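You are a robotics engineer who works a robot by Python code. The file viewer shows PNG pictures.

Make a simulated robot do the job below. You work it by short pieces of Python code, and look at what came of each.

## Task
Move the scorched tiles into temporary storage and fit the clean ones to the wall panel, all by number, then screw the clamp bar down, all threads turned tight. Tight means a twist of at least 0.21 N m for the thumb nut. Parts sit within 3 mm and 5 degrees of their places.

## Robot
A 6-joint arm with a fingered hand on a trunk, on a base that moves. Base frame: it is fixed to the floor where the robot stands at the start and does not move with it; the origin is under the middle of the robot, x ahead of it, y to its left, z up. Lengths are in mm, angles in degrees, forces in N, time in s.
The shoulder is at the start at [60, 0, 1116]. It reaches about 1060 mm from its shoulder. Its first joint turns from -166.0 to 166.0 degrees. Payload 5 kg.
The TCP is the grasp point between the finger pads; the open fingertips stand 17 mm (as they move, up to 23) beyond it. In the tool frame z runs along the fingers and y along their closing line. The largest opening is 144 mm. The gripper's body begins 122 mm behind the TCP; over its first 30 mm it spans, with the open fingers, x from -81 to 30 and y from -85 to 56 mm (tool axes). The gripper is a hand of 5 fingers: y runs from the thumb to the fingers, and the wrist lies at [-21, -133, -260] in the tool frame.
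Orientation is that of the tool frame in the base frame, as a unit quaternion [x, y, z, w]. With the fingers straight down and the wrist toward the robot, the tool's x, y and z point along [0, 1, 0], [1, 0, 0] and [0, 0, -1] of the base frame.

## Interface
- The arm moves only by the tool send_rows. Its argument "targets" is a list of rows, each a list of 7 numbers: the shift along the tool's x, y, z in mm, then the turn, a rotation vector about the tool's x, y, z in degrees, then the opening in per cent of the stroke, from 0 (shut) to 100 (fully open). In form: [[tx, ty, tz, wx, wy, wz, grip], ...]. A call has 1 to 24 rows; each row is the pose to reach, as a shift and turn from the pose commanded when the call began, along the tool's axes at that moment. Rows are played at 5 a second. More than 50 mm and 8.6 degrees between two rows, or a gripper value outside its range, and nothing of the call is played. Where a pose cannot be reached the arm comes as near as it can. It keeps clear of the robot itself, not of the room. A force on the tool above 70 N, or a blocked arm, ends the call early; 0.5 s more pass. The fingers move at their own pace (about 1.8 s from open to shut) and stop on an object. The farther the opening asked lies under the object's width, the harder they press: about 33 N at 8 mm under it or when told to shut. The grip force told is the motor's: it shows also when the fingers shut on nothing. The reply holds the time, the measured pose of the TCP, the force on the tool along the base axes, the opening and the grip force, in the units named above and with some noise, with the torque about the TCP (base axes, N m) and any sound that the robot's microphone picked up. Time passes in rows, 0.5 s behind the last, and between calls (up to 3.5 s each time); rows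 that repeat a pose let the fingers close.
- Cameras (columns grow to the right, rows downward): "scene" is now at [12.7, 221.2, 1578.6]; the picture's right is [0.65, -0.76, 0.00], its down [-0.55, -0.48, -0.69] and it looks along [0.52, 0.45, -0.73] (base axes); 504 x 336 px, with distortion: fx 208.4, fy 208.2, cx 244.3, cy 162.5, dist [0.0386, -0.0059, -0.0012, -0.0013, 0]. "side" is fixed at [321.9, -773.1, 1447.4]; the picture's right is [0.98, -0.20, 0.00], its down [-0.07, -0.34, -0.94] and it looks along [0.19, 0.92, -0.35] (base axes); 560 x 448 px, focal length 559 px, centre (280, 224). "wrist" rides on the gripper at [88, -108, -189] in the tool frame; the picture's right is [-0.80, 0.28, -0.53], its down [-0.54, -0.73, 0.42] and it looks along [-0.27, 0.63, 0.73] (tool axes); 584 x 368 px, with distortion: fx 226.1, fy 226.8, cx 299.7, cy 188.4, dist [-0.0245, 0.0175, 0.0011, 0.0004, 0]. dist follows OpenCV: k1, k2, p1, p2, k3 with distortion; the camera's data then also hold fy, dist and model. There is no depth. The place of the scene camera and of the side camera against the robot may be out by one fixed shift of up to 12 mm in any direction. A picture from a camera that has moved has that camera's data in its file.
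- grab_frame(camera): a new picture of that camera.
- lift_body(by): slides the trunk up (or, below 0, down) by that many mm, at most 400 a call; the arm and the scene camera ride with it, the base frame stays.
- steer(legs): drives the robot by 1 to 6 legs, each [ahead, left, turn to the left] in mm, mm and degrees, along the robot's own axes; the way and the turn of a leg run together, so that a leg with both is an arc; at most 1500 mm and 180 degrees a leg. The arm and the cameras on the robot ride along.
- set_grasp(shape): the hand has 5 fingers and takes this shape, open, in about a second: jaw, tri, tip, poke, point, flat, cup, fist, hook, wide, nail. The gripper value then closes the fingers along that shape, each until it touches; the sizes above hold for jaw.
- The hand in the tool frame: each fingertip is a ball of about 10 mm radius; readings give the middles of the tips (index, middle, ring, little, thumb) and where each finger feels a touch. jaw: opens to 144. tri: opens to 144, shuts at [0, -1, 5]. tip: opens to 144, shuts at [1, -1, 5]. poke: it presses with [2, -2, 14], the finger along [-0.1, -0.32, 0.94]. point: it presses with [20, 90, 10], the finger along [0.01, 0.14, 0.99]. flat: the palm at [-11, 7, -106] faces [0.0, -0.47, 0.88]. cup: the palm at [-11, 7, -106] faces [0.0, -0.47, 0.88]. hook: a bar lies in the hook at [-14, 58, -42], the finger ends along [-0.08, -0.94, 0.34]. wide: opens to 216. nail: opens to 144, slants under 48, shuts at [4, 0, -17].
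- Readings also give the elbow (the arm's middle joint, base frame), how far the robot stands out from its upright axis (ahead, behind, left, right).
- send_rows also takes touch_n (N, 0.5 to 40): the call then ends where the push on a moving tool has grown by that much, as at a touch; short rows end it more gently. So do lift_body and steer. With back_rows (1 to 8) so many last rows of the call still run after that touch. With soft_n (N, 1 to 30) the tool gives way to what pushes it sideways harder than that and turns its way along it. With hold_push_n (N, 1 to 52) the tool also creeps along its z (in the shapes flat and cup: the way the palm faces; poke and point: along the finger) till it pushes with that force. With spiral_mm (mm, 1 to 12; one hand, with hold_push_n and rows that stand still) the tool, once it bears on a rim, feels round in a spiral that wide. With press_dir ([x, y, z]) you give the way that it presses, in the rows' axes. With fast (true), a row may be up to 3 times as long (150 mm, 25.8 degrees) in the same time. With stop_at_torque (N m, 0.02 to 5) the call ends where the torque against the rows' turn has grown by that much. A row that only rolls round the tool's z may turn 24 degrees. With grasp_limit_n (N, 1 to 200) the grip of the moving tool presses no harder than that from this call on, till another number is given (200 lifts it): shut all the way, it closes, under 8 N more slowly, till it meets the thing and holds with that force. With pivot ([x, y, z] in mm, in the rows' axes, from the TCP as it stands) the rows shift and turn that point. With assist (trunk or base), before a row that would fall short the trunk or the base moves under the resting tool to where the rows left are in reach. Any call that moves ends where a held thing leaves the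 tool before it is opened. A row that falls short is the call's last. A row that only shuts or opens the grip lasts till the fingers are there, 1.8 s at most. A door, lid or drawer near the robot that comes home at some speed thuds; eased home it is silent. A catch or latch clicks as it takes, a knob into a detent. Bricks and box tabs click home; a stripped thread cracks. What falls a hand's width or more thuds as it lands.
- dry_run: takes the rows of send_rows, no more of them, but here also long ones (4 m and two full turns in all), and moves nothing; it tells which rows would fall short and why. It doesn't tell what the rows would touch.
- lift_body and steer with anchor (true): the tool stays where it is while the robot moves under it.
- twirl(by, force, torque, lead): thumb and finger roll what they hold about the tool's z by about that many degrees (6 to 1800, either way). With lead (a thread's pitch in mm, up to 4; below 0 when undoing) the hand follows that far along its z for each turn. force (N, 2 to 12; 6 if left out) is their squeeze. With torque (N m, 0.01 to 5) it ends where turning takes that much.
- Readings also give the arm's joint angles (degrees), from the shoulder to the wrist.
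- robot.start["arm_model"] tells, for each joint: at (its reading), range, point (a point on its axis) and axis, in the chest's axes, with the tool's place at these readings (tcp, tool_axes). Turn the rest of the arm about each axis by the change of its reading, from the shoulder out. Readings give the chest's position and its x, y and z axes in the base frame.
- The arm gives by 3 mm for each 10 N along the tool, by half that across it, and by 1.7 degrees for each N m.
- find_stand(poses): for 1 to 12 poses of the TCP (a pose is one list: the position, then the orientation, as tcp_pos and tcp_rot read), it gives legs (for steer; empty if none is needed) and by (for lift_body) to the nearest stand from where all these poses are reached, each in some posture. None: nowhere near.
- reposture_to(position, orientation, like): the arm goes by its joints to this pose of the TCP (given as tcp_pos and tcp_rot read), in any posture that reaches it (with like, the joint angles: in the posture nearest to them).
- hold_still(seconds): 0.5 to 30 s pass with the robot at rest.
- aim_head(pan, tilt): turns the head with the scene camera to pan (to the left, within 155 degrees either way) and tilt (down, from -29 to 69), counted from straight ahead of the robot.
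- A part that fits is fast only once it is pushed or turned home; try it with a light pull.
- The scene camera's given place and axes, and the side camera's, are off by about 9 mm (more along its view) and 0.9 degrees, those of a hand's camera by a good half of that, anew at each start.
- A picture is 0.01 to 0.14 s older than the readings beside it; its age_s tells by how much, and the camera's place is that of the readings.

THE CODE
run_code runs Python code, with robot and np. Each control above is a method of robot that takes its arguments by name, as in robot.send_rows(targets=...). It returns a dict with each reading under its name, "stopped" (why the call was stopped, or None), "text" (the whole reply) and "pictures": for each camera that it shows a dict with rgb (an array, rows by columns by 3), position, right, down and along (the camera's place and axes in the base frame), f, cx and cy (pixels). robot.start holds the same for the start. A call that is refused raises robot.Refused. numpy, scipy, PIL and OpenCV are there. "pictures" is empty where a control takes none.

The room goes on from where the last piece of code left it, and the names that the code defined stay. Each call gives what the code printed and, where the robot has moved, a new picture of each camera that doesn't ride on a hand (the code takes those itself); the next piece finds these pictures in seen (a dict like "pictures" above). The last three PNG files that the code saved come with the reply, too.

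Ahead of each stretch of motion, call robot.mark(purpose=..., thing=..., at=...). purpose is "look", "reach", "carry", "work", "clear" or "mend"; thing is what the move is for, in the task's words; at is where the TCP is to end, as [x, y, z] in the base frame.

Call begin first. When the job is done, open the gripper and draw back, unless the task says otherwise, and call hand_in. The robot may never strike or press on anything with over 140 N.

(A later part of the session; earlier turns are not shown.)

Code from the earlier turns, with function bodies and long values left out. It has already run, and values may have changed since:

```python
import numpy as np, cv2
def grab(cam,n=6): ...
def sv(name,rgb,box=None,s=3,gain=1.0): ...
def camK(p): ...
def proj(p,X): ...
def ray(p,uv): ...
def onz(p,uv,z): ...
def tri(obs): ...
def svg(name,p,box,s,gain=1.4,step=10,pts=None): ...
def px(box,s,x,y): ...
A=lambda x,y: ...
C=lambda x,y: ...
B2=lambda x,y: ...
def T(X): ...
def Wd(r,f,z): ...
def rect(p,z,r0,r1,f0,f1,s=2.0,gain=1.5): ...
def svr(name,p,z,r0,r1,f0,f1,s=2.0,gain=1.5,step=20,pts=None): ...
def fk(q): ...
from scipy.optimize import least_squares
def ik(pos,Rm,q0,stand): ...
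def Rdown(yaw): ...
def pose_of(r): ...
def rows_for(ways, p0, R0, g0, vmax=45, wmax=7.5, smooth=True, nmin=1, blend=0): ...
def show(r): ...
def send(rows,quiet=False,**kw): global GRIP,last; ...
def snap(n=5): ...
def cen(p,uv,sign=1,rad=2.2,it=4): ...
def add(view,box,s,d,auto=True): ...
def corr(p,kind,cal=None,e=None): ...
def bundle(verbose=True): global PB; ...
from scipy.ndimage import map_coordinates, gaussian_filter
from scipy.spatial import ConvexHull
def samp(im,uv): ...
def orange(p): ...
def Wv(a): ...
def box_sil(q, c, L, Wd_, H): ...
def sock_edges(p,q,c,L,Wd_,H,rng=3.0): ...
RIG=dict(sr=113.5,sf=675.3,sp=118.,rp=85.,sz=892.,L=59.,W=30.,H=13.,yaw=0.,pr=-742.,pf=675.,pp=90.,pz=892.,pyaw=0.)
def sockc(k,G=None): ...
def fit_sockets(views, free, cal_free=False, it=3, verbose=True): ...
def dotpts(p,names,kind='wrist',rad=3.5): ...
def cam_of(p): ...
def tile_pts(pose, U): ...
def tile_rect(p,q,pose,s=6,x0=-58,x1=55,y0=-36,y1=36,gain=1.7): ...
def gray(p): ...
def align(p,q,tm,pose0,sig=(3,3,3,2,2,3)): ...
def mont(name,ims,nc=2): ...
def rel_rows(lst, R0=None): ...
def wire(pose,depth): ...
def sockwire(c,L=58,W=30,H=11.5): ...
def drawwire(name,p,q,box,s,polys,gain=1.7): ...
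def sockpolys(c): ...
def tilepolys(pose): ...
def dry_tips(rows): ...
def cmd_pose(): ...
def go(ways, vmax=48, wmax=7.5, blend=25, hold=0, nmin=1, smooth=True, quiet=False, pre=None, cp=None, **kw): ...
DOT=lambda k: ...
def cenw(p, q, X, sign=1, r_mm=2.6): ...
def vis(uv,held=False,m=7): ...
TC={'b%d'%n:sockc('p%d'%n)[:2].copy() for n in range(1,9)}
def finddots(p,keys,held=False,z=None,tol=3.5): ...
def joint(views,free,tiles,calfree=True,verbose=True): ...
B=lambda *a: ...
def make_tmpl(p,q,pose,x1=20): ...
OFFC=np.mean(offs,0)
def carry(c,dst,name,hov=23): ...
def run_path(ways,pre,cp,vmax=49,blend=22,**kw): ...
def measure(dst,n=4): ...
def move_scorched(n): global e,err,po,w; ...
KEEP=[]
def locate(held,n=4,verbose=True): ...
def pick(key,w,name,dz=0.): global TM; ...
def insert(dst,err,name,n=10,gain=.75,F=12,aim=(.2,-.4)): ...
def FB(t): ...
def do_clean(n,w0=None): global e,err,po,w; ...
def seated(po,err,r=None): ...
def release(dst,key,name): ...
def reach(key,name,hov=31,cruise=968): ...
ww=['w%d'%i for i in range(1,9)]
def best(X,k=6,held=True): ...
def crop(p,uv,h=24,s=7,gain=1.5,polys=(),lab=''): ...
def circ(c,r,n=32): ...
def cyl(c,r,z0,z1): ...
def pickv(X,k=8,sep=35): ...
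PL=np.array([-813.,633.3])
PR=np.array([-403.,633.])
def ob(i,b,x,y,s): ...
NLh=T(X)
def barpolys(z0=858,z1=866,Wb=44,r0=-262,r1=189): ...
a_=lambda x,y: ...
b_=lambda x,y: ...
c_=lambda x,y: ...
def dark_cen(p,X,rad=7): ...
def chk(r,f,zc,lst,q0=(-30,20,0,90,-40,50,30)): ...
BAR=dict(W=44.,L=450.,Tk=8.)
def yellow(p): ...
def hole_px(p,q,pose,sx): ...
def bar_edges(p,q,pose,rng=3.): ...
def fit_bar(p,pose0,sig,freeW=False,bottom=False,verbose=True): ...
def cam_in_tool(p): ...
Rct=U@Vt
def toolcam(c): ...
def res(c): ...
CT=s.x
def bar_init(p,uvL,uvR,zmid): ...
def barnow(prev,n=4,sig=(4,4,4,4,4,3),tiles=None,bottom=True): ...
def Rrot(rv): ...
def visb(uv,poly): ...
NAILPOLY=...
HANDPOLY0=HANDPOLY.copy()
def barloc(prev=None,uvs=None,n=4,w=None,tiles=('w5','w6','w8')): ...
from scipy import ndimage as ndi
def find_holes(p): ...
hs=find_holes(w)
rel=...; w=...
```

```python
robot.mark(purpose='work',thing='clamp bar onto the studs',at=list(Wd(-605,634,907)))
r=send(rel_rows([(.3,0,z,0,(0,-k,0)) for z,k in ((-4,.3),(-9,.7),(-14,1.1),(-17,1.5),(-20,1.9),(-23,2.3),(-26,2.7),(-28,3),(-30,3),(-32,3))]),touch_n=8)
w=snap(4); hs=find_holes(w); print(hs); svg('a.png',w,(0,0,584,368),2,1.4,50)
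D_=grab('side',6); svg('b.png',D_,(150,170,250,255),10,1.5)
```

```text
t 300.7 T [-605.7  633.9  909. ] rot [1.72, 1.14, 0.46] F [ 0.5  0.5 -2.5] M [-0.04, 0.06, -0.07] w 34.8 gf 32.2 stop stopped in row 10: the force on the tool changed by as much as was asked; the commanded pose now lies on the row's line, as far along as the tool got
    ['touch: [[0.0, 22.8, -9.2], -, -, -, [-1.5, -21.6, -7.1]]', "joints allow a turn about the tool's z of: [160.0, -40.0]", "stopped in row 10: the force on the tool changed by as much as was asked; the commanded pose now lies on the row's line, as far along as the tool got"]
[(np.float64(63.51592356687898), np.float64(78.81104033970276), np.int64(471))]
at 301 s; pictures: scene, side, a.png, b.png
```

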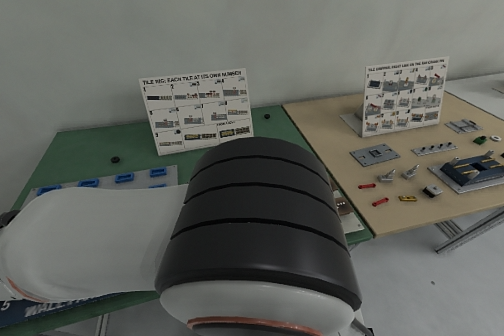

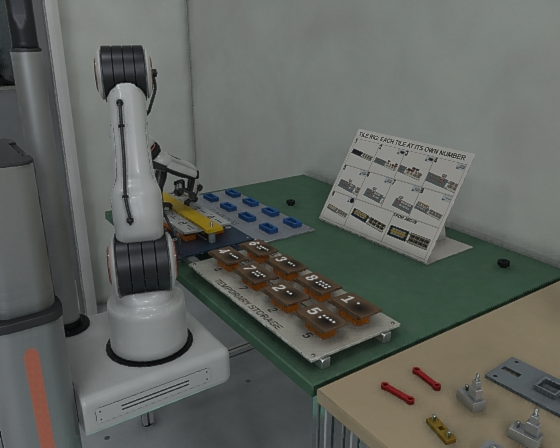

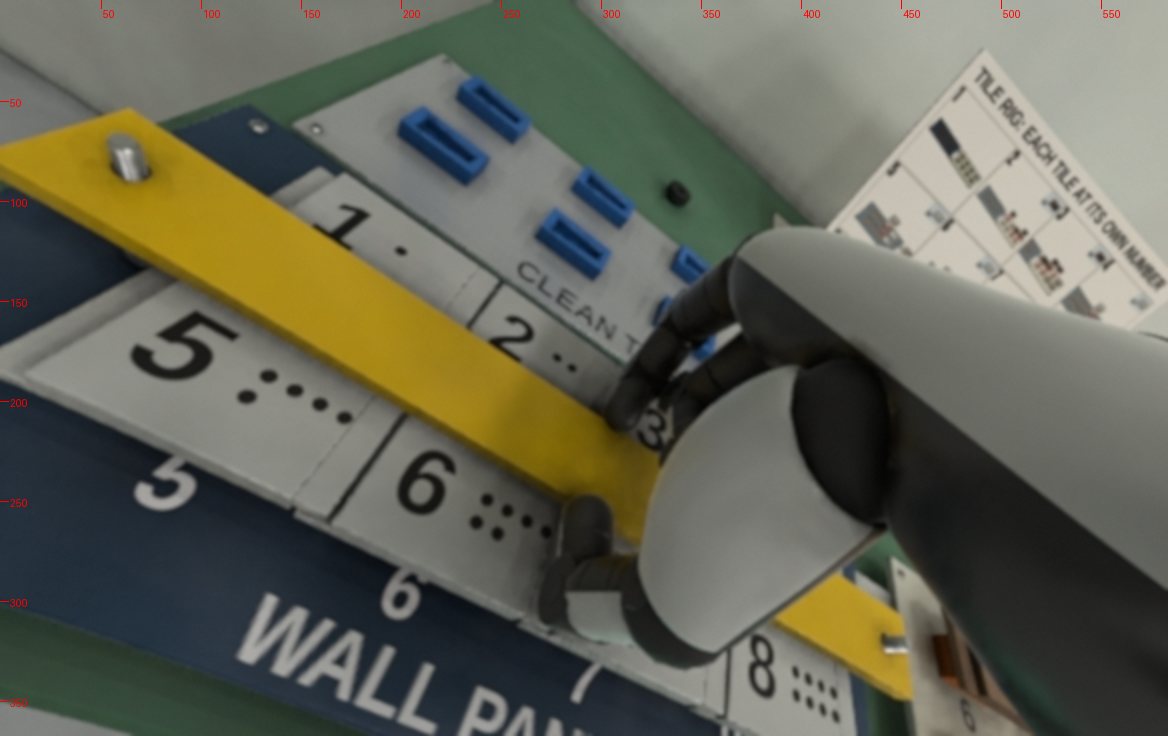

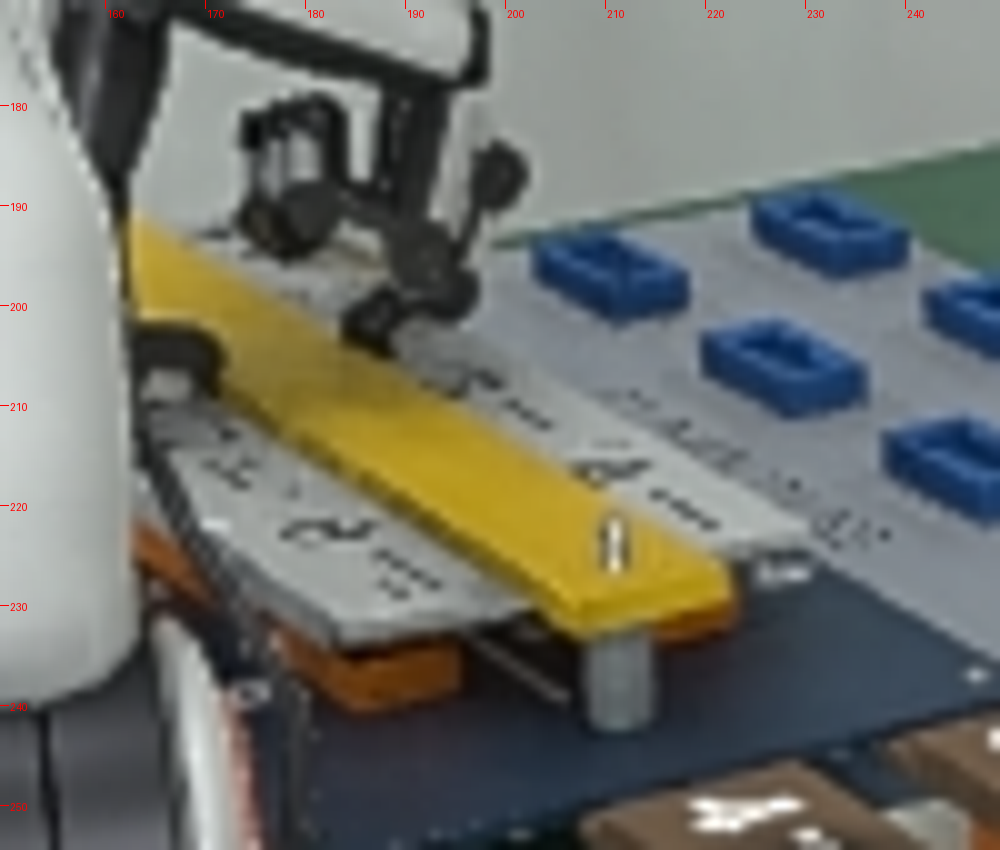

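```python
robot.mark(purpose='clear',thing='clamp bar',at=list(Wd(-605,640,965)))
r=send(rel_rows([(0,0,-1.5,0),(0,0,-1.5,36)])); print(r['fingertips'])
pc,Rc=cmd_pose()
r=run_path([(Wd(-605,636,945),Rc,38),(Wd(-604,680,965),Rdown(22.8+3),45)],[((0,0,5),36),((0,0,16),36)],(pc,Rc),vmax=30)
w=snap(6); w['ev']=np.zeros(6); joint([dict(p=w,socks=[],tiles=['w5','w6','w7','w8'])],[],[],False)
bpose=np.array([-608,633.15,924,0,0,0.])
E=bar_edges(w,cam_of(w),bpose); 
def res(x):
    U=np.array([e[0] for e in E if e[0][2]==0])*[1,22.25,10]; EE=[e for e in E if e[0][2]==0]
    return np.r_[((proj(cam_of(w),tile_pts(x,U))-np.array([e[2] for e in EE]))*np.array([e[1] for e in EE])).sum(1)/.6,(x-bpose)/[.6,.6,5,1,2,.2]]
s=least_squares(res,bpose,loss='soft_l1'); print(s.x.round(2),len(E))
drawwire('a.png',w,cam_of(w),(0,0,584,368),2,[tile_pts(bpose,[[-225,22,0],[225,22,0],[225,-22,0],[-225,-22,0],[-225,22,0]]),tile_pts(bpose,[[225,-22,-10],[-225,-22,-10]])]+cyl(PL,4,924,935)+cyl(PR,4,924,935),1.4)
```

```text
t 302.3 T [-606.2  634.   909.3] rot [1.81, 1.2, 0.61] F [-0.3  0.8  5. ] M [-0.09, 0.01, 0.01] w 52.0 gf 0.0 stop None
    ['touch: [[5.7, 32.4, -0.1], -, -, -, [-4.6, -29.9, -2.3]]', "joints allow a turn about the tool's z of: [160.0, -40.0]"]
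[[1.0, 35.9, -12.1], [-12.5, -5.1, -67.1], [-35.4, -8.4, -80.5], [-52.0, -11.3, -88.8], [1.4, -36.2, -14.4]]
t 304.0 T [-601.9  680.3  965.6] rot [-0.25, -0.03, 3.19] F [ 0.8  0.4 -0.1] M [0.0, 0.03, -0.05] w 63.6 gf 0.1 stop None
    ["joints allow a turn about the tool's z of: [90.0, -50.0]"]
  ev [ 1.2  0.7 -0.4] [-0.05, 0.1, -0.19] {} 14
  rms 0.93 max 1.8
[-608.1  632.5  923.2   -0.1    0.2    0.1] 106
at 304 s; pictures: scene, side, a.png
```

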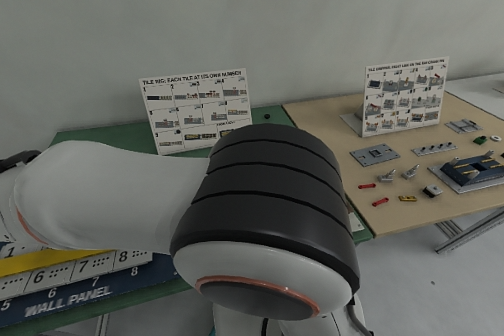

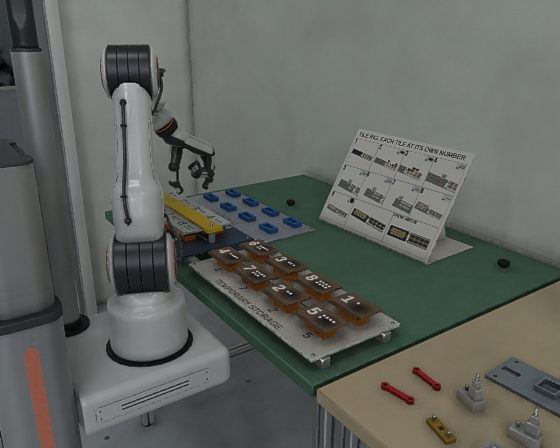

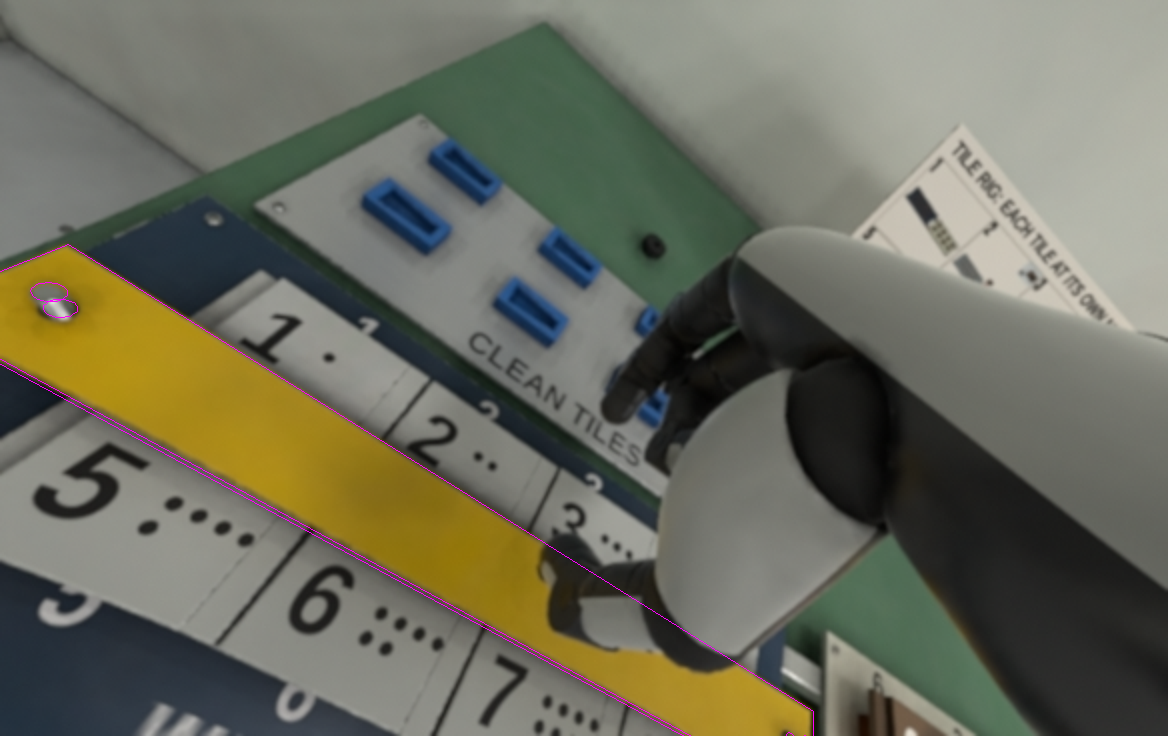

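```python
robot.mark(purpose='reach',thing='left thumb nut',at=list(Wd(-598,1030,868)))
r=robot.set_grasp(shape='tip'); last=r; GRIP=100.
RN=Rdown(22.8+20)
r=run_path([(Wd(-598,960,945),RN,29),(Wd(-597.5,1030,897),RN,29)],[],cmd_pose(),vmax=42,blend=40); print(r['fingertips'],r['joint angles'])
WN1=snap(6); WN1['ev']=np.zeros(6); q=cam_of(WN1)
svg('a.png',WN1,(0,0,584,368),2,1.4,50)
drawwire('b.png',WN1,q,(230,180,340,300),8,cyl(NLh[:2],15,860,870)+cyl(NLh[:2],4,870,870),2.2)
```

```text
t 308.6 T [-599.2 1028.8  897.2] rot [0.0, 0.0, 19.91] F [-0.7  0.2  0.6] M [0.0, 0.03, 0.0] w 43.3 gf 0.0 stop None
    ["joints allow a turn about the tool's z of: [30.0, -40.0]"]
[[-0.1, 31.1, 5.0], [-11.5, -6.4, -65.7], [-36.8, -10.1, -77.4], [-51.8, -11.9, -87.3], [-0.9, -33.3, 3.5]] [-36.6, 51.6, 0.0, 48.3, -27.9, 52.4, 9.7]
at 309 s; pictures: scene, side, a.png, b.png
```

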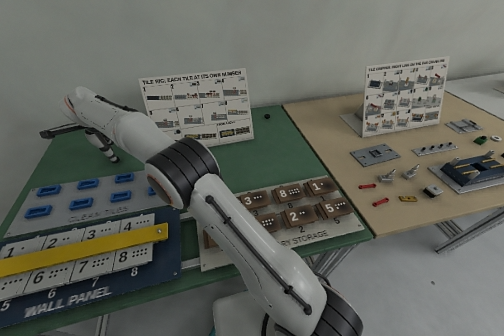

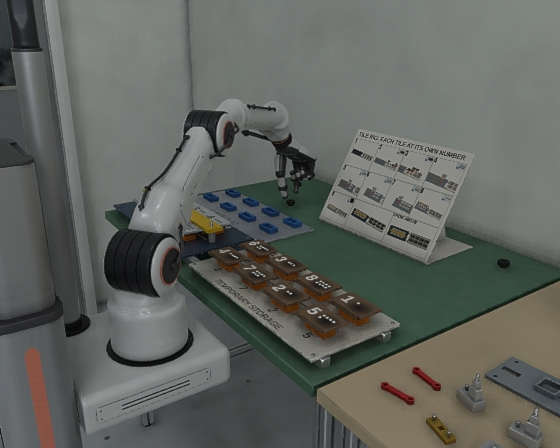

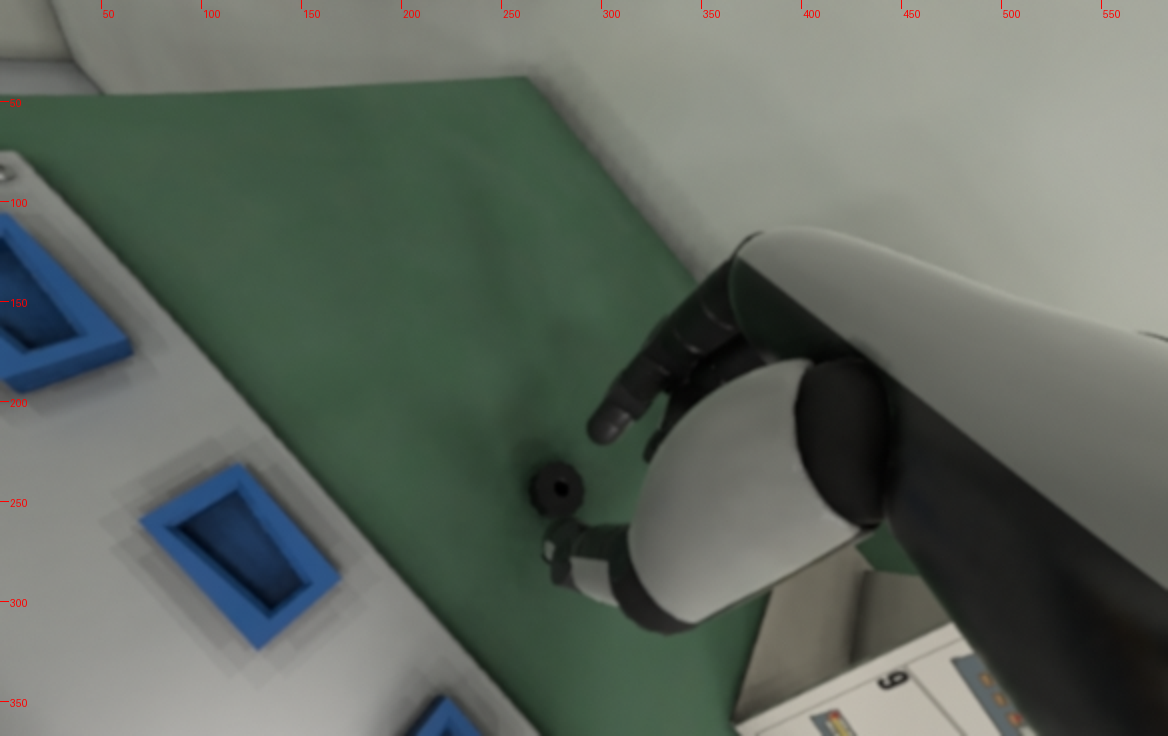

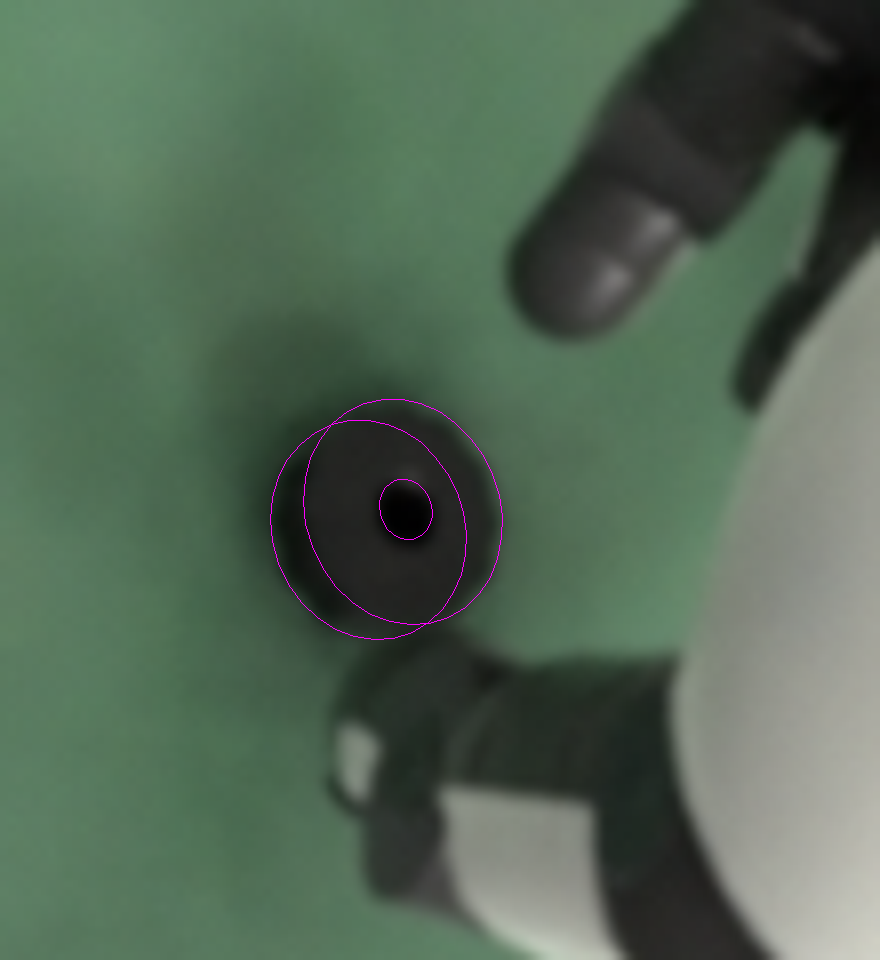

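```python
def hole_nut(p,guess_uv,rad=4.5):
    return np.array(cen(p,guess_uv,-1,rad,10))
def tool_ray(uv):
    c,v=ray(toolcam(CT),[uv]); return c,v[0]
def nut_in_tool(p,zw,guess):
    q=cam_of(p); uv=hole_nut(p,proj(q,Wd(*guess,zw))[0]); X=onz(q,[uv],zw)[0]
    Xc=camK(q)[2]@(X-q['position']); return CT+Rct@Xc,T(X),uv
nt,Xn,uv=nut_in_tool(WN1,870,NLh[:2]); print(nt,Xn,uv)
PINCH=np.array([0.2,-.9])
d=.75*(nt[:2]-PINCH); H_=nt[2]-1.2; print(d,H_)
rows=[[d[0],d[1],z,0,0,0,29] for z in (5,12,19,H_-6,H_-4,H_-2.5,H_-1,H_+.5)]
r=send(rows,touch_n=2); print(r['fingertips'])
w=snap(5); w['ev']=np.zeros(6); nt,Xn,uv=nut_in_tool(w,870,Xn[:2]); print(nt,Xn,uv)
drawwire('b.png',w,cam_of(w),(240,180,350,300),8,cyl(Xn[:2],14.5,860,870)+cyl(Xn[:2],4,870,870),2.4)
```

```text
[-0.8  0.5 32.1] [-598.5 1028.2  870. ] [280.2 244.1]
[-0.7  1. ] 30.87207729058294
t 311.4 T [-597.2 1031.3  867.3] rot [0.16, -0.03, 19.76] F [ 1.  -1.3  2.6] M [0.07, 0.01, -0.02] w 42.1 gf 0.0 stop stopped in row 8: the force on the tool changed by as much as was asked; the commanded pose now lies on the row's line, as far along as the tool got
    ['touch: [[3.4, 32.2, 18.8], -, -, -, -]', "joints allow a turn about the tool's z of: [30.0, -50.0]", "stopped in row 8: the force on the tool changed by as much as was asked; the commanded pose now lies on the row's line, as far along as the tool got"]
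[[0.3, 31.0, 5.4], [-11.5, -6.4, -65.7], [-36.8, -10.1, -77.4], [-51.8, -11.9, -87.3], [-0.9, -33.3, 3.5]]
[-0.5 -1.3  2.8] [-598.1 1027.4  870. ] [293.8 238.2]
at 311 s; pictures: scene, side, b.png
```

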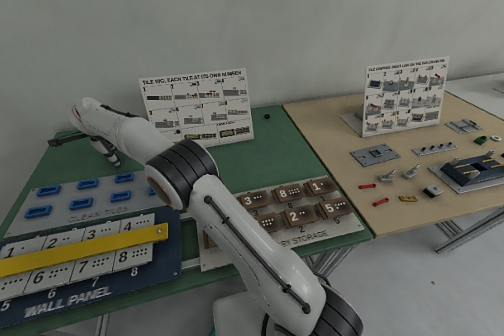

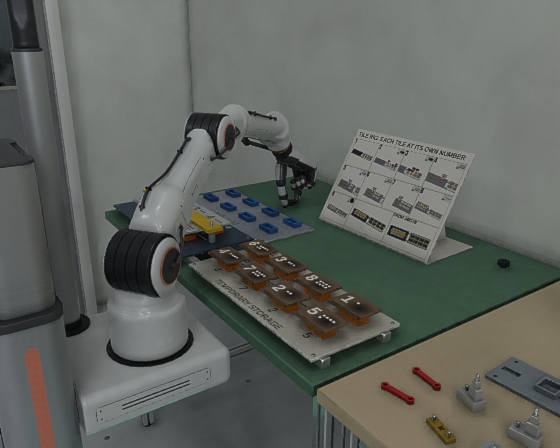

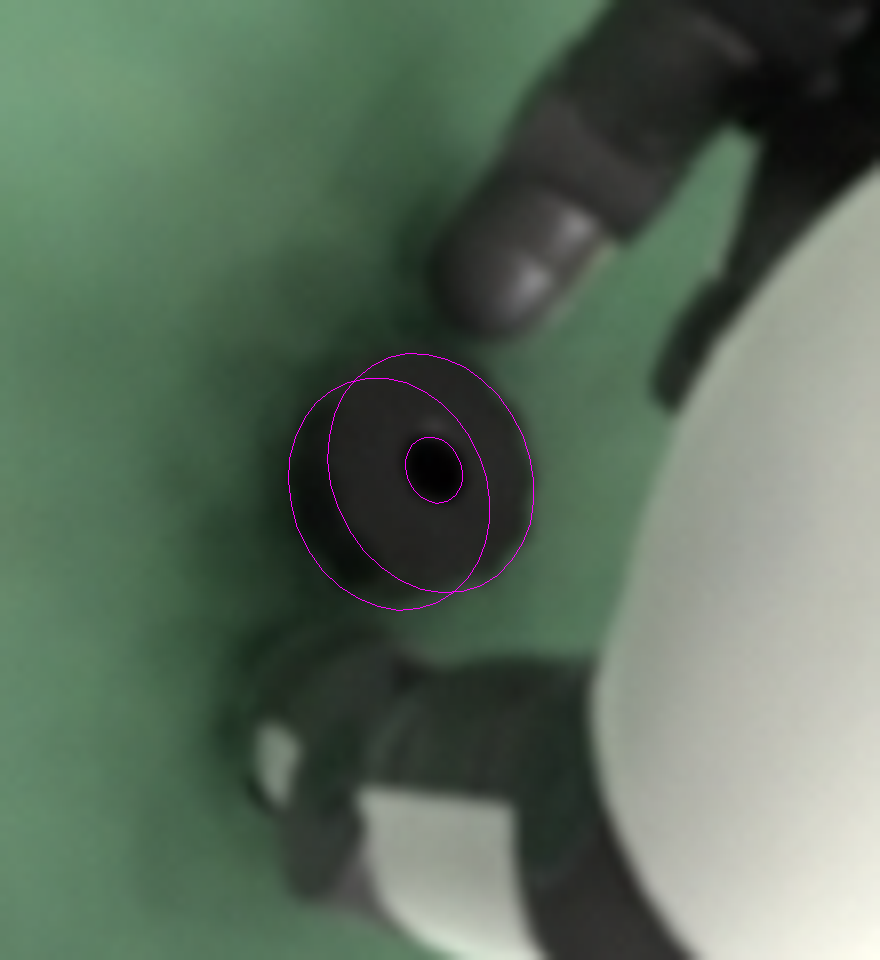

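```python
r=send([[0,0,0,0,0,0,8]]*2,grasp_limit_n=9); print(r['fingertips'])
w0=snap(5); w0['ev']=np.zeros(6); nt0,Xn,uv0=nut_in_tool(w0,870,Xn[:2]); print(nt0,Xn,uv0)
robot.mark(purpose='carry',thing='left thumb nut',at=list(Wd(-812,634,948)))
r=send([[0,0,-z,0,0,0,8] for z in (3,9,18,30,44)]); print(r['fingertips'])
w=snap(6); w['ev']=np.zeros(6); print(hole_nut(w,uv0))
tc=toolcam(CT)
def toolcirc(c,r,n=32): a=np.linspace(0,2*np.pi,n+1); return np.array(c)+np.c_[r*np.cos(a),r*np.sin(a),0*a]
def nutpolys(c): return [toolcirc(c,14.5),toolcirc(c+[0,0,10],14.5),toolcirc(c,4)]
mont('b.png',[drawwire(None,x,tc,(260,200,330,280),9,nutpolys(nt0),2.6) for x in (w0,w)])
D_=grab('side',8); svg('c.png',D_,(265,160,325,215),14,1.9)
```

```text
t 312.9 T [-596.9 1031.2  869. ] rot [0.16, -0.03, 19.76] F [-0.6  0.6  2. ] M [0.08, -0.01, 0.0] w 21.3 gf 9.6 stop None
    ['mean force: [0.35, 0.08, 2.26]', 'touch: [[3.0, 14.6, 8.8], -, -, -, [1.1, -17.6, 5.1]]', "joints allow a turn about the tool's z of: [30.0, -50.0]"]
[[0.8, 20.7, 6.0], [-11.8, -4.9, -77.7], [-34.8, -9.6, -87.2], [-51.6, -8.8, -96.2], [0.2, -24.4, 5.7]]
[ 2.1 -3.5  0.7] [-598.8 1026.5  870. ] [292.1 238.4]
t 314.4 T [-597.1 1030.5  912.2] rot [0.06, -0.1, 19.91] F [-0.1  0.2 -0.7] M [0.01, -0.0, 0.03] w 21.3 gf 8.7 stop None
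    ['touch: [[2.3, 13.3, 5.6], -, -, -, [1.9, -16.9, 4.9]]', "joints allow a turn about the tool's z of: [30.0, -40.0]"]
[[0.8, 20.7, 6.0], [-11.9, -2.5, -83.7], [-35.3, -6.6, -93.1], [-51.4, -8.0, -99.8], [0.9, -26.0, 5.7]]
[291.8 238.2]
at 314 s; pictures: scene, side, b.png, c.png
```

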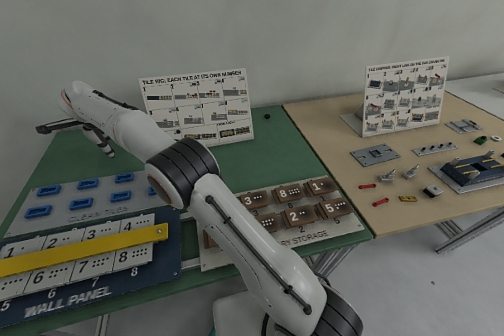

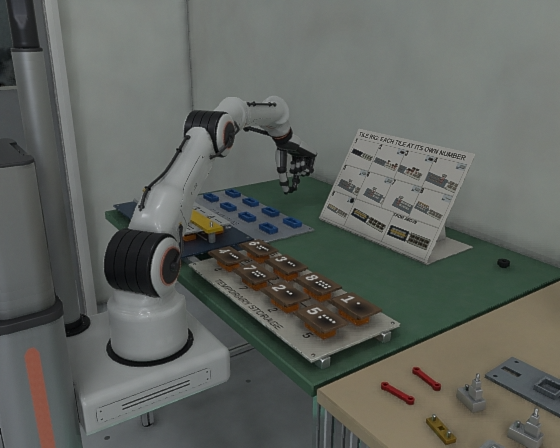

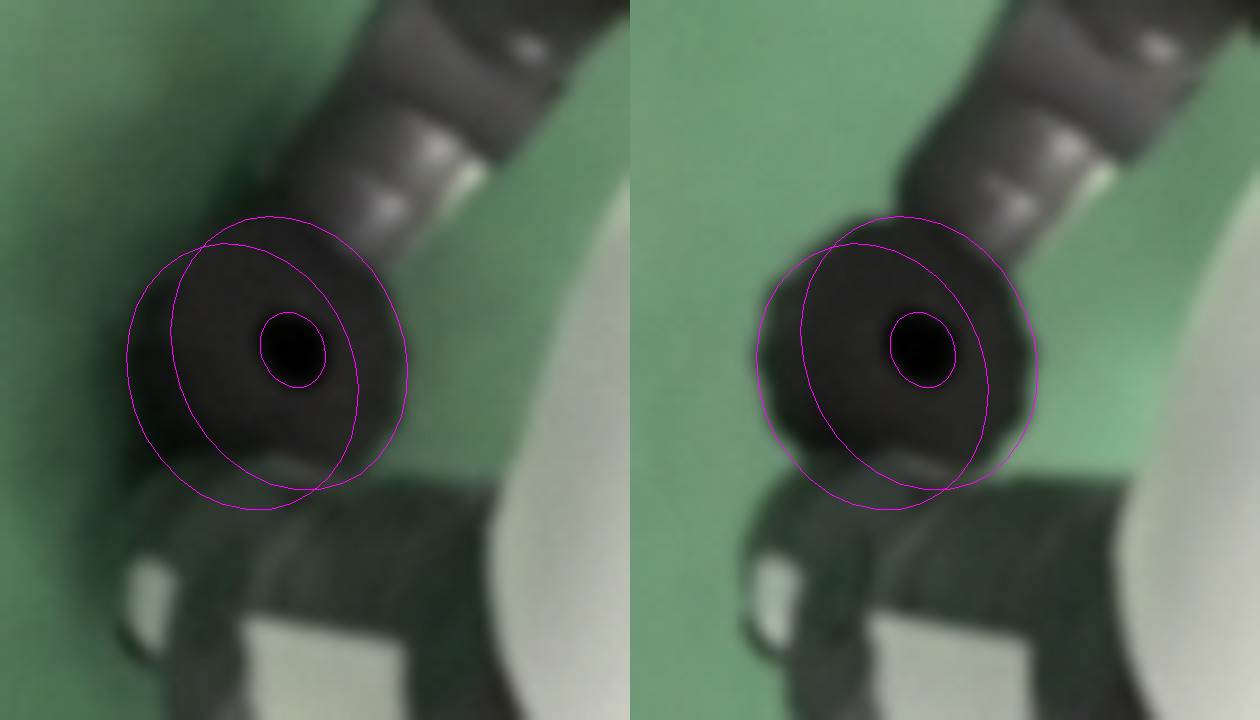

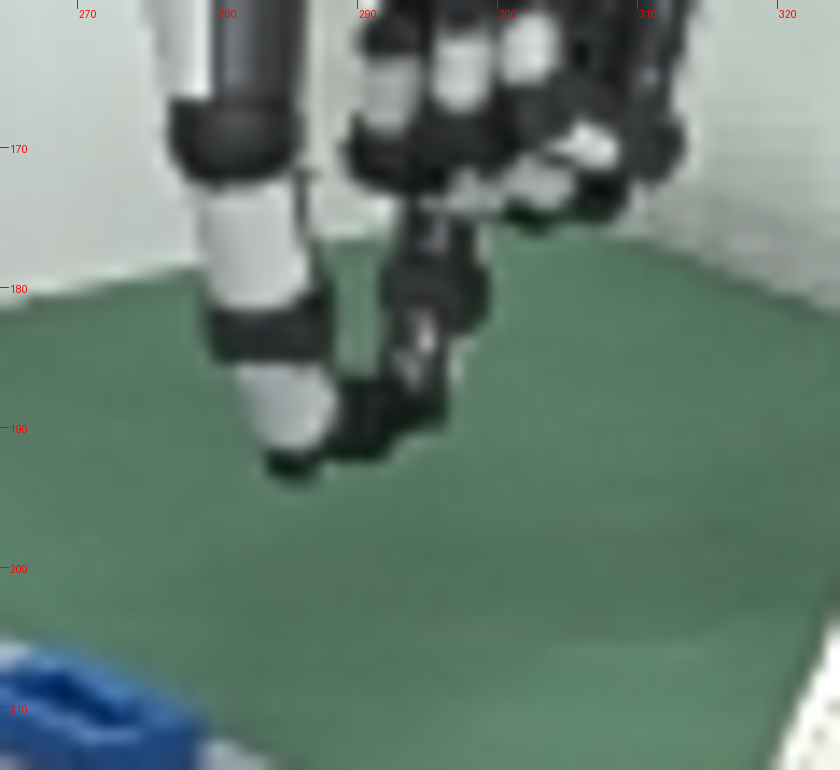

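```python
NT=np.array([1.2,-2.2,2.8])
r=run_path([(Wd(-620,990,960),RN,8),(Wd(-790,680,990),RN,8),(Wd(-811.5,636.5,985),RN,8)],[],cmd_pose(),vmax=45,blend=50,grasp_limit_n=11); print(r['fingertips'],r['joint angles'])
HANDPOLY=np.array([(584,368),(584,160),(470,140),(400,108),(365,118),(330,150),(300,190),(288,210),(285,222),(272,232),(270,252),(268,290),(285,303),(315,318),(350,320),(442,266),(520,368)],np.float32)
w=snap(6); w['ev']=np.zeros(6); joint([dict(p=w,socks=[],tiles=ww)],[],[],False); print(hole_nut(w,uv0))
WL1=w
pol=cyl(PL,4,924,935)+[tile_pts(bpose,[[-100,22,0],[-225,22,0],[-225,-22,0],[-100,-22,0]]),circ(T(PB['p_FL'])+[-1,1,1.5],4),circ(T(PB['p_NL'])+[-1,1,1.5],4)]
drawwire('a.png',w,cam_of(w),(0,0,584,368),2,pol,1.5)
drawwire('b.png',w,cam_of(w),(230,200,330,300),9,pol,1.8)
```

```text
t 318.0 T [-811.   636.8  984.7] rot [0.06, -0.1, 19.91] F [-0.7  0.3 -0.1] M [0.01, 0.01, -0.02] w 24.1 gf 5.6 stop None
    ['touch: [[2.3, 13.3, 6.1], -, -, -, [2.3, -15.9, 3.6]]', "joints allow a turn about the tool's z of: [30.0, -100.0]"]
[[0.6, 21.0, 5.4], [-11.0, -3.6, -82.4], [-35.7, -6.4, -92.0], [-53.5, -7.7, -98.9], [1.0, -25.1, 4.5]] [-74.2, 38.4, 0.0, 58.2, -54.0, 75.0, 43.0]
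  ev [-1.4 -1.3  1.7] [-0.14, 0.05, 0.21] {} 7
  rms 1.03 max 2.2
[292. 238.]
at 318 s; pictures: scene, side, a.png, b.png
```

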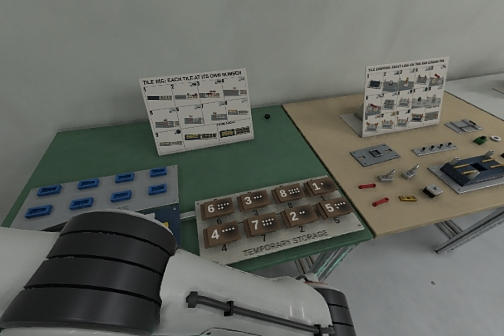

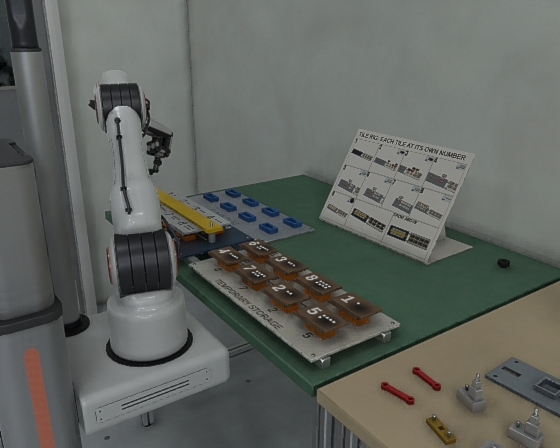

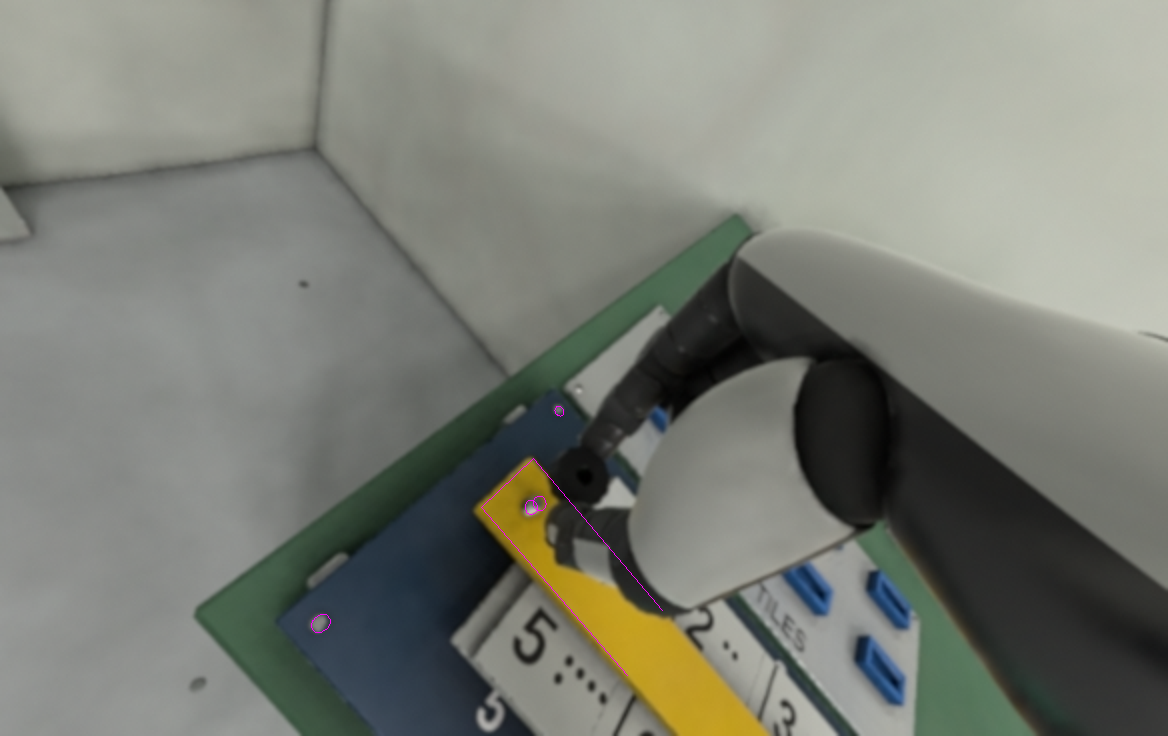

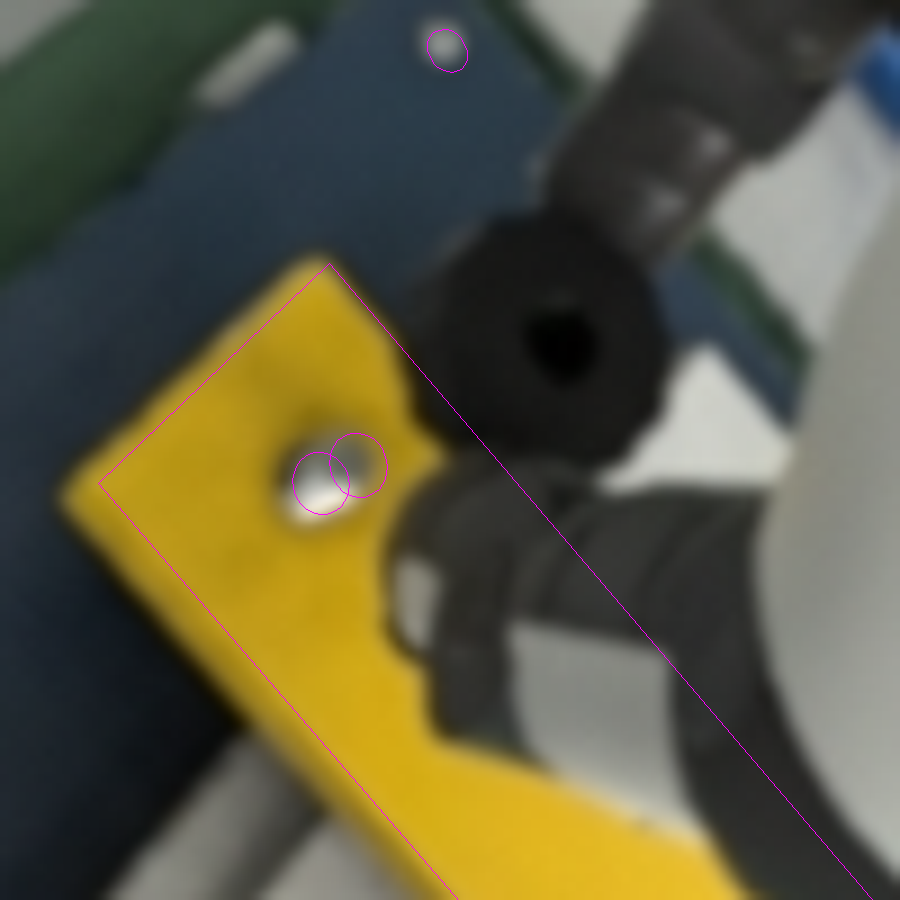

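```python
def fit_stud(p,c0,z0=924,z1=935.2):
    # grey stud on the yellow bar: match a blurred capsule in the red-minus-blue channel
    q=cam_of(p); a=np.asarray(p['rgb'],float); Y=(a[...,0]-a[...,2])/(a[...,0]+a[...,2]+10)
    uv=proj(q,Wd(*c0,(z0+z1)/2))[0]; u0,v0=int(uv[0])-9,int(uv[1])-9; sub=Y[v0:v0+19,u0:u0+19]
    uu,vv=np.meshgrid(np.arange(0,19,.125)-.4375+u0,np.arange(0,19,.125)-.4375+v0)
    def model(x):
        pts=np.r_[proj(q,circ([x[0],x[1],z1],4)),proj(q,circ([x[0],x[1],z0],4.5))]; eq=ConvexHull(pts).equations
        d=(uu[...,None]*eq[:,0]+vv[...,None]*eq[:,1]+eq[:,2]).max(-1); m=np.clip(.5-(d-x[5])*6,0,1)
        m=gaussian_filter(m,8*abs(x[4])).reshape(19,8,19,8).mean((1,3)); return x[2]+(x[3]-x[2])*m
    gu,gv=np.meshgrid(np.arange(19)+u0,np.arange(19)+v0); ok=np.hypot(gu-uv[0],gv-uv[1])<8
    s=least_squares(lambda x:(model(x)-sub)[ok],[c0[0],c0[1],.7,0,1.,0],diff_step=None,loss='soft_l1',f_scale=.05)
    return s.x
x=fit_stud(w,PL); print(x.round(2),'model',PL)
def to_tool(p,X):
    q=cam_of(p); return CT+Rct@(camK(q)[2]@(Wv(np.array(X,float))-q['position']))
stt=to_tool(w,[x[0],x[1],935.2]); print('stud top in tool',stt,'model',to_tool(w,[*PL,935.2]))
a=np.asarray(w['rgb']); Y=(a[...,0]-a[...,2])/(a[...,0]+a[...,2]+10); ww_=dict(w); ww_['rgb']=np.stack([Y*300]*3,-1)
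drawwire('b.png',ww_,cam_of(w),(250,235,290,270),22,cyl(x[:2],4,924,935.2),1)
```

```text
[-813.8  631.7    0.7    0.     1.3    0.4] model [-813.   633.3]
stud top in tool [ 0.5 -3.4 55.7] model [-0.8 -2.2 55.7]
at 318 s; pictures: b.png
```

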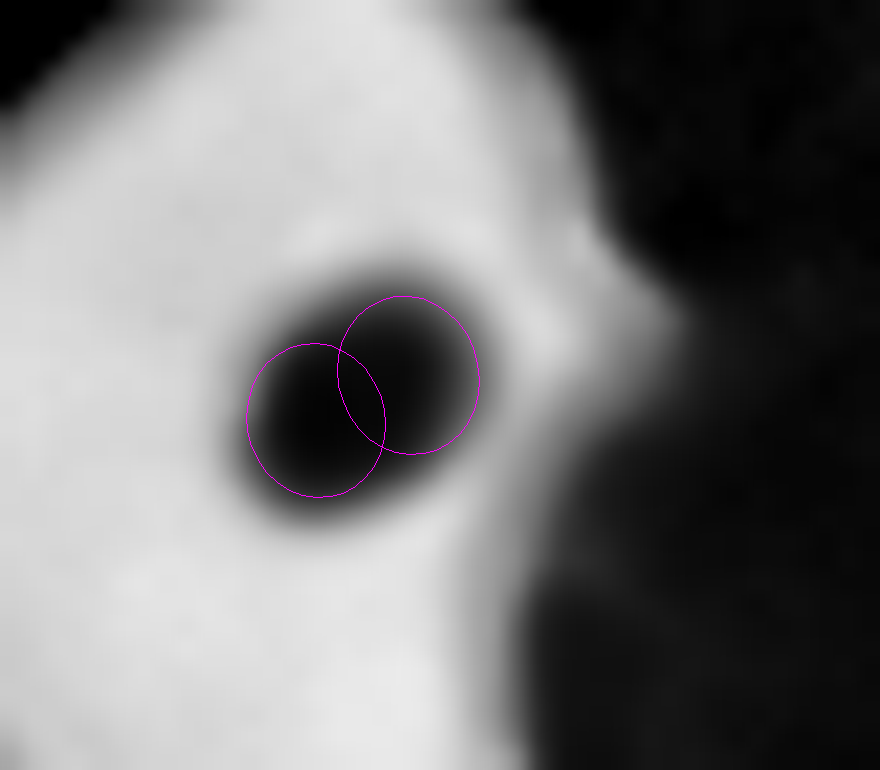

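```python
def landmarks(p,keys,screws):
    q=cam_of(p); out=[]
    for key,k,u in finddots(p,keys): out.append((onz(q,[u],RIG['tz'])[0],-1))
    for c in screws:
        X=Wd(c[0],c[1],881.5); uv=proj(q,X)[0]
        if vis(uv): u=cen(p,uv,1,4.5*250/np.linalg.norm(X-q['position'])+1,10); out.append((onz(q,[u],881.5)[0],1))
    return out
def reloc(p,LM,bar=None):
    p['ev']=np.zeros(6)
    for it in range(2):
        q=cam_of(p); obs=[]
        for X,sg in LM:
            uv=proj(q,X)[0]
            if not vis(uv): continue
            if sg<0:
                u,con,ds=cenw(p,q,X,-1)
                if u is None or con<25 or ds[0]>4: continue
            else: u=np.array(cen(p,uv,1,4.5*250/np.linalg.norm(X-q['position'])+1,10))
            obs.append((X,u,.25 if sg<0 else .5))
        E=[e for e in bar_edges(p,q,bar)] if bar is not None else []
        def res(e):
            qq=corr(p,'wrist',e=e); out=[((proj(qq,np.array([o[0] for o in obs]))-np.array([o[1] for o in obs]))/np.array([o[2] for o in obs])[:,None]).ravel(),e/np.array([1.5,1.5,1.5,.13,.13,.13])]
            if E: out.append(((proj(qq,tile_pts(bar,np.array([x[0] for x in E])*[1,BAR['W']/2,BAR['Tk']]))-np.array([x[2] for x in E]))*np.array([x[1] for x in E])).sum(1)/.6)
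            return np.concatenate(out)
        s=least_squares(res,p['ev'],loss='soft_l1'); p['ev']=s.x
    print('reloc',T(camK(p)[2].T@s.x[:3]),s.x[3:].round(2).tolist(),len(obs),len(E),'rms',np.sqrt(np.mean(s.fun**2)).round(2))
SCR=[(-842,725),(-842.5,529),(-372.5,724),(-372.5,528)]
LM=landmarks(w,ww,SCR); print(len(LM))
STUD=np.array([-813.6,632.1,935.2]); stt=to_tool(w,STUD); d=(stt-NT)[:2]*.8; gap=stt[2]-18.8; print(stt,d,gap)
r=send([[d[0],d[1],z,0,0,0,8] for z in (6,16,25,gap-5)])
w=snap(6); reloc(w,LM); stt=to_tool(w,STUD); print('stud in tool',stt,'nut px',hole_nut(w,uv0))
drawwire('b.png',w,cam_of(w),(230,190,330,290),9,pol,1.8)
```

```text
9
[ 0.2 -3.1 55.7] [-0.8 -0.7] 36.949196532670655
t 319.2 T [-811.3  636.2  951.7] rot [0.0, 0.0, 19.81] F [-0.2  0.1  0.4] M [0.02, -0.03, -0.01] w 24.0 gf 4.7 stop None
    ['touch: [[1.8, 13.5, 5.9], -, -, -, [2.4, -16.1, 3.3]]', "joints allow a turn about the tool's z of: [30.0, -110.0]"]
reloc [-1.  -1.8  1.7] [-0.1, 0.07, 0.1] 9 0 rms 0.53
stud in tool [ 1.3 -2.7 23. ] nut px [292.  237.8]
at 319 s; pictures: scene, side, b.png
```

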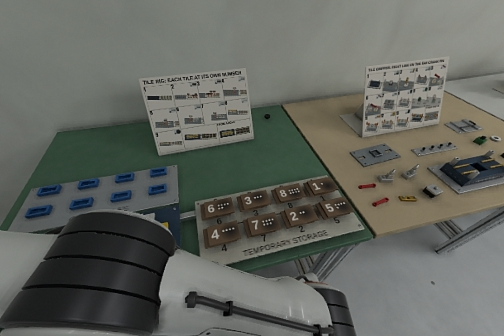

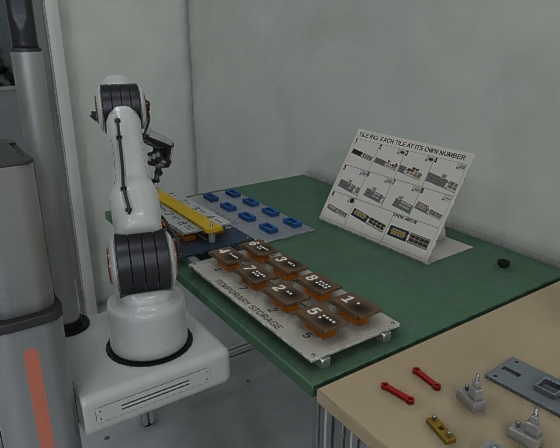

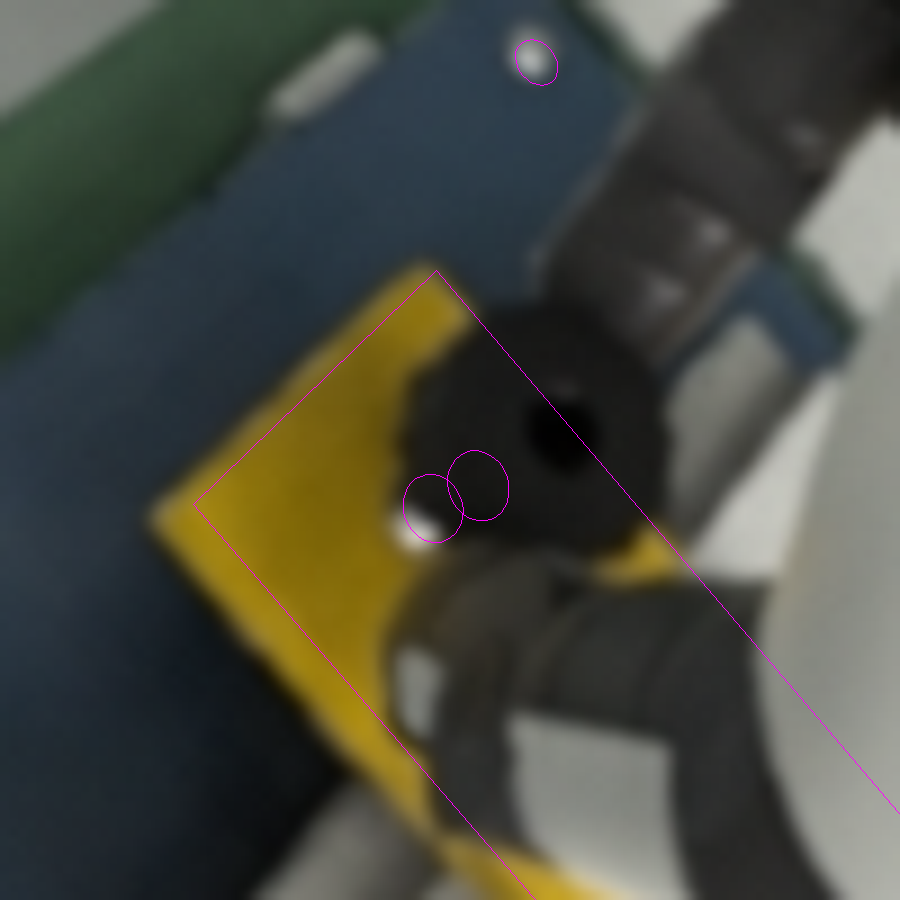

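```python
robot.mark(purpose='work',thing='left thumb nut',at=list(Wd(-811,636,935)))
r=send([[0,-.3,z,0,0,0,0] for z in (1.5,3,4,5,6,7,8)],touch_n=2.5); print(r['fingertips'])
w=snap(6); reloc(w,LM); stt=to_tool(w,STUD); print('stud in tool',stt,'nut px',hole_nut(w,uv0))
drawwire('b.png',w,cam_of(w),(230,190,330,290),9,[],2.2)
```

```text
t 320.8 T [-810.5  636.7  945.5] rot [0.0, 0.0, 19.91] F [0.5 0.8 0. ] M [-0.02, -0.0, -0.05] w 24.0 gf 4.7 stop None
    ['touch: [[2.2, 12.7, 6.3], -, -, -, [2.4, -15.2, 4.0]]', "joints allow a turn about the tool's z of: [30.0, -110.0]"]
[[0.6, 21.0, 5.4], [-11.0, -3.6, -82.4], [-35.2, -7.5, -91.4], [-53.5, -7.7, -98.9], [1.0, -25.1, 4.5]]
reloc [-1.3  0.3  1.5] [-0.09, 0.03, 0.07] 9 0 rms 0.4
stud in tool [ 0.8 -1.8 15.7] nut px [292. 238.]
at 321 s; pictures: scene, side, b.png
```

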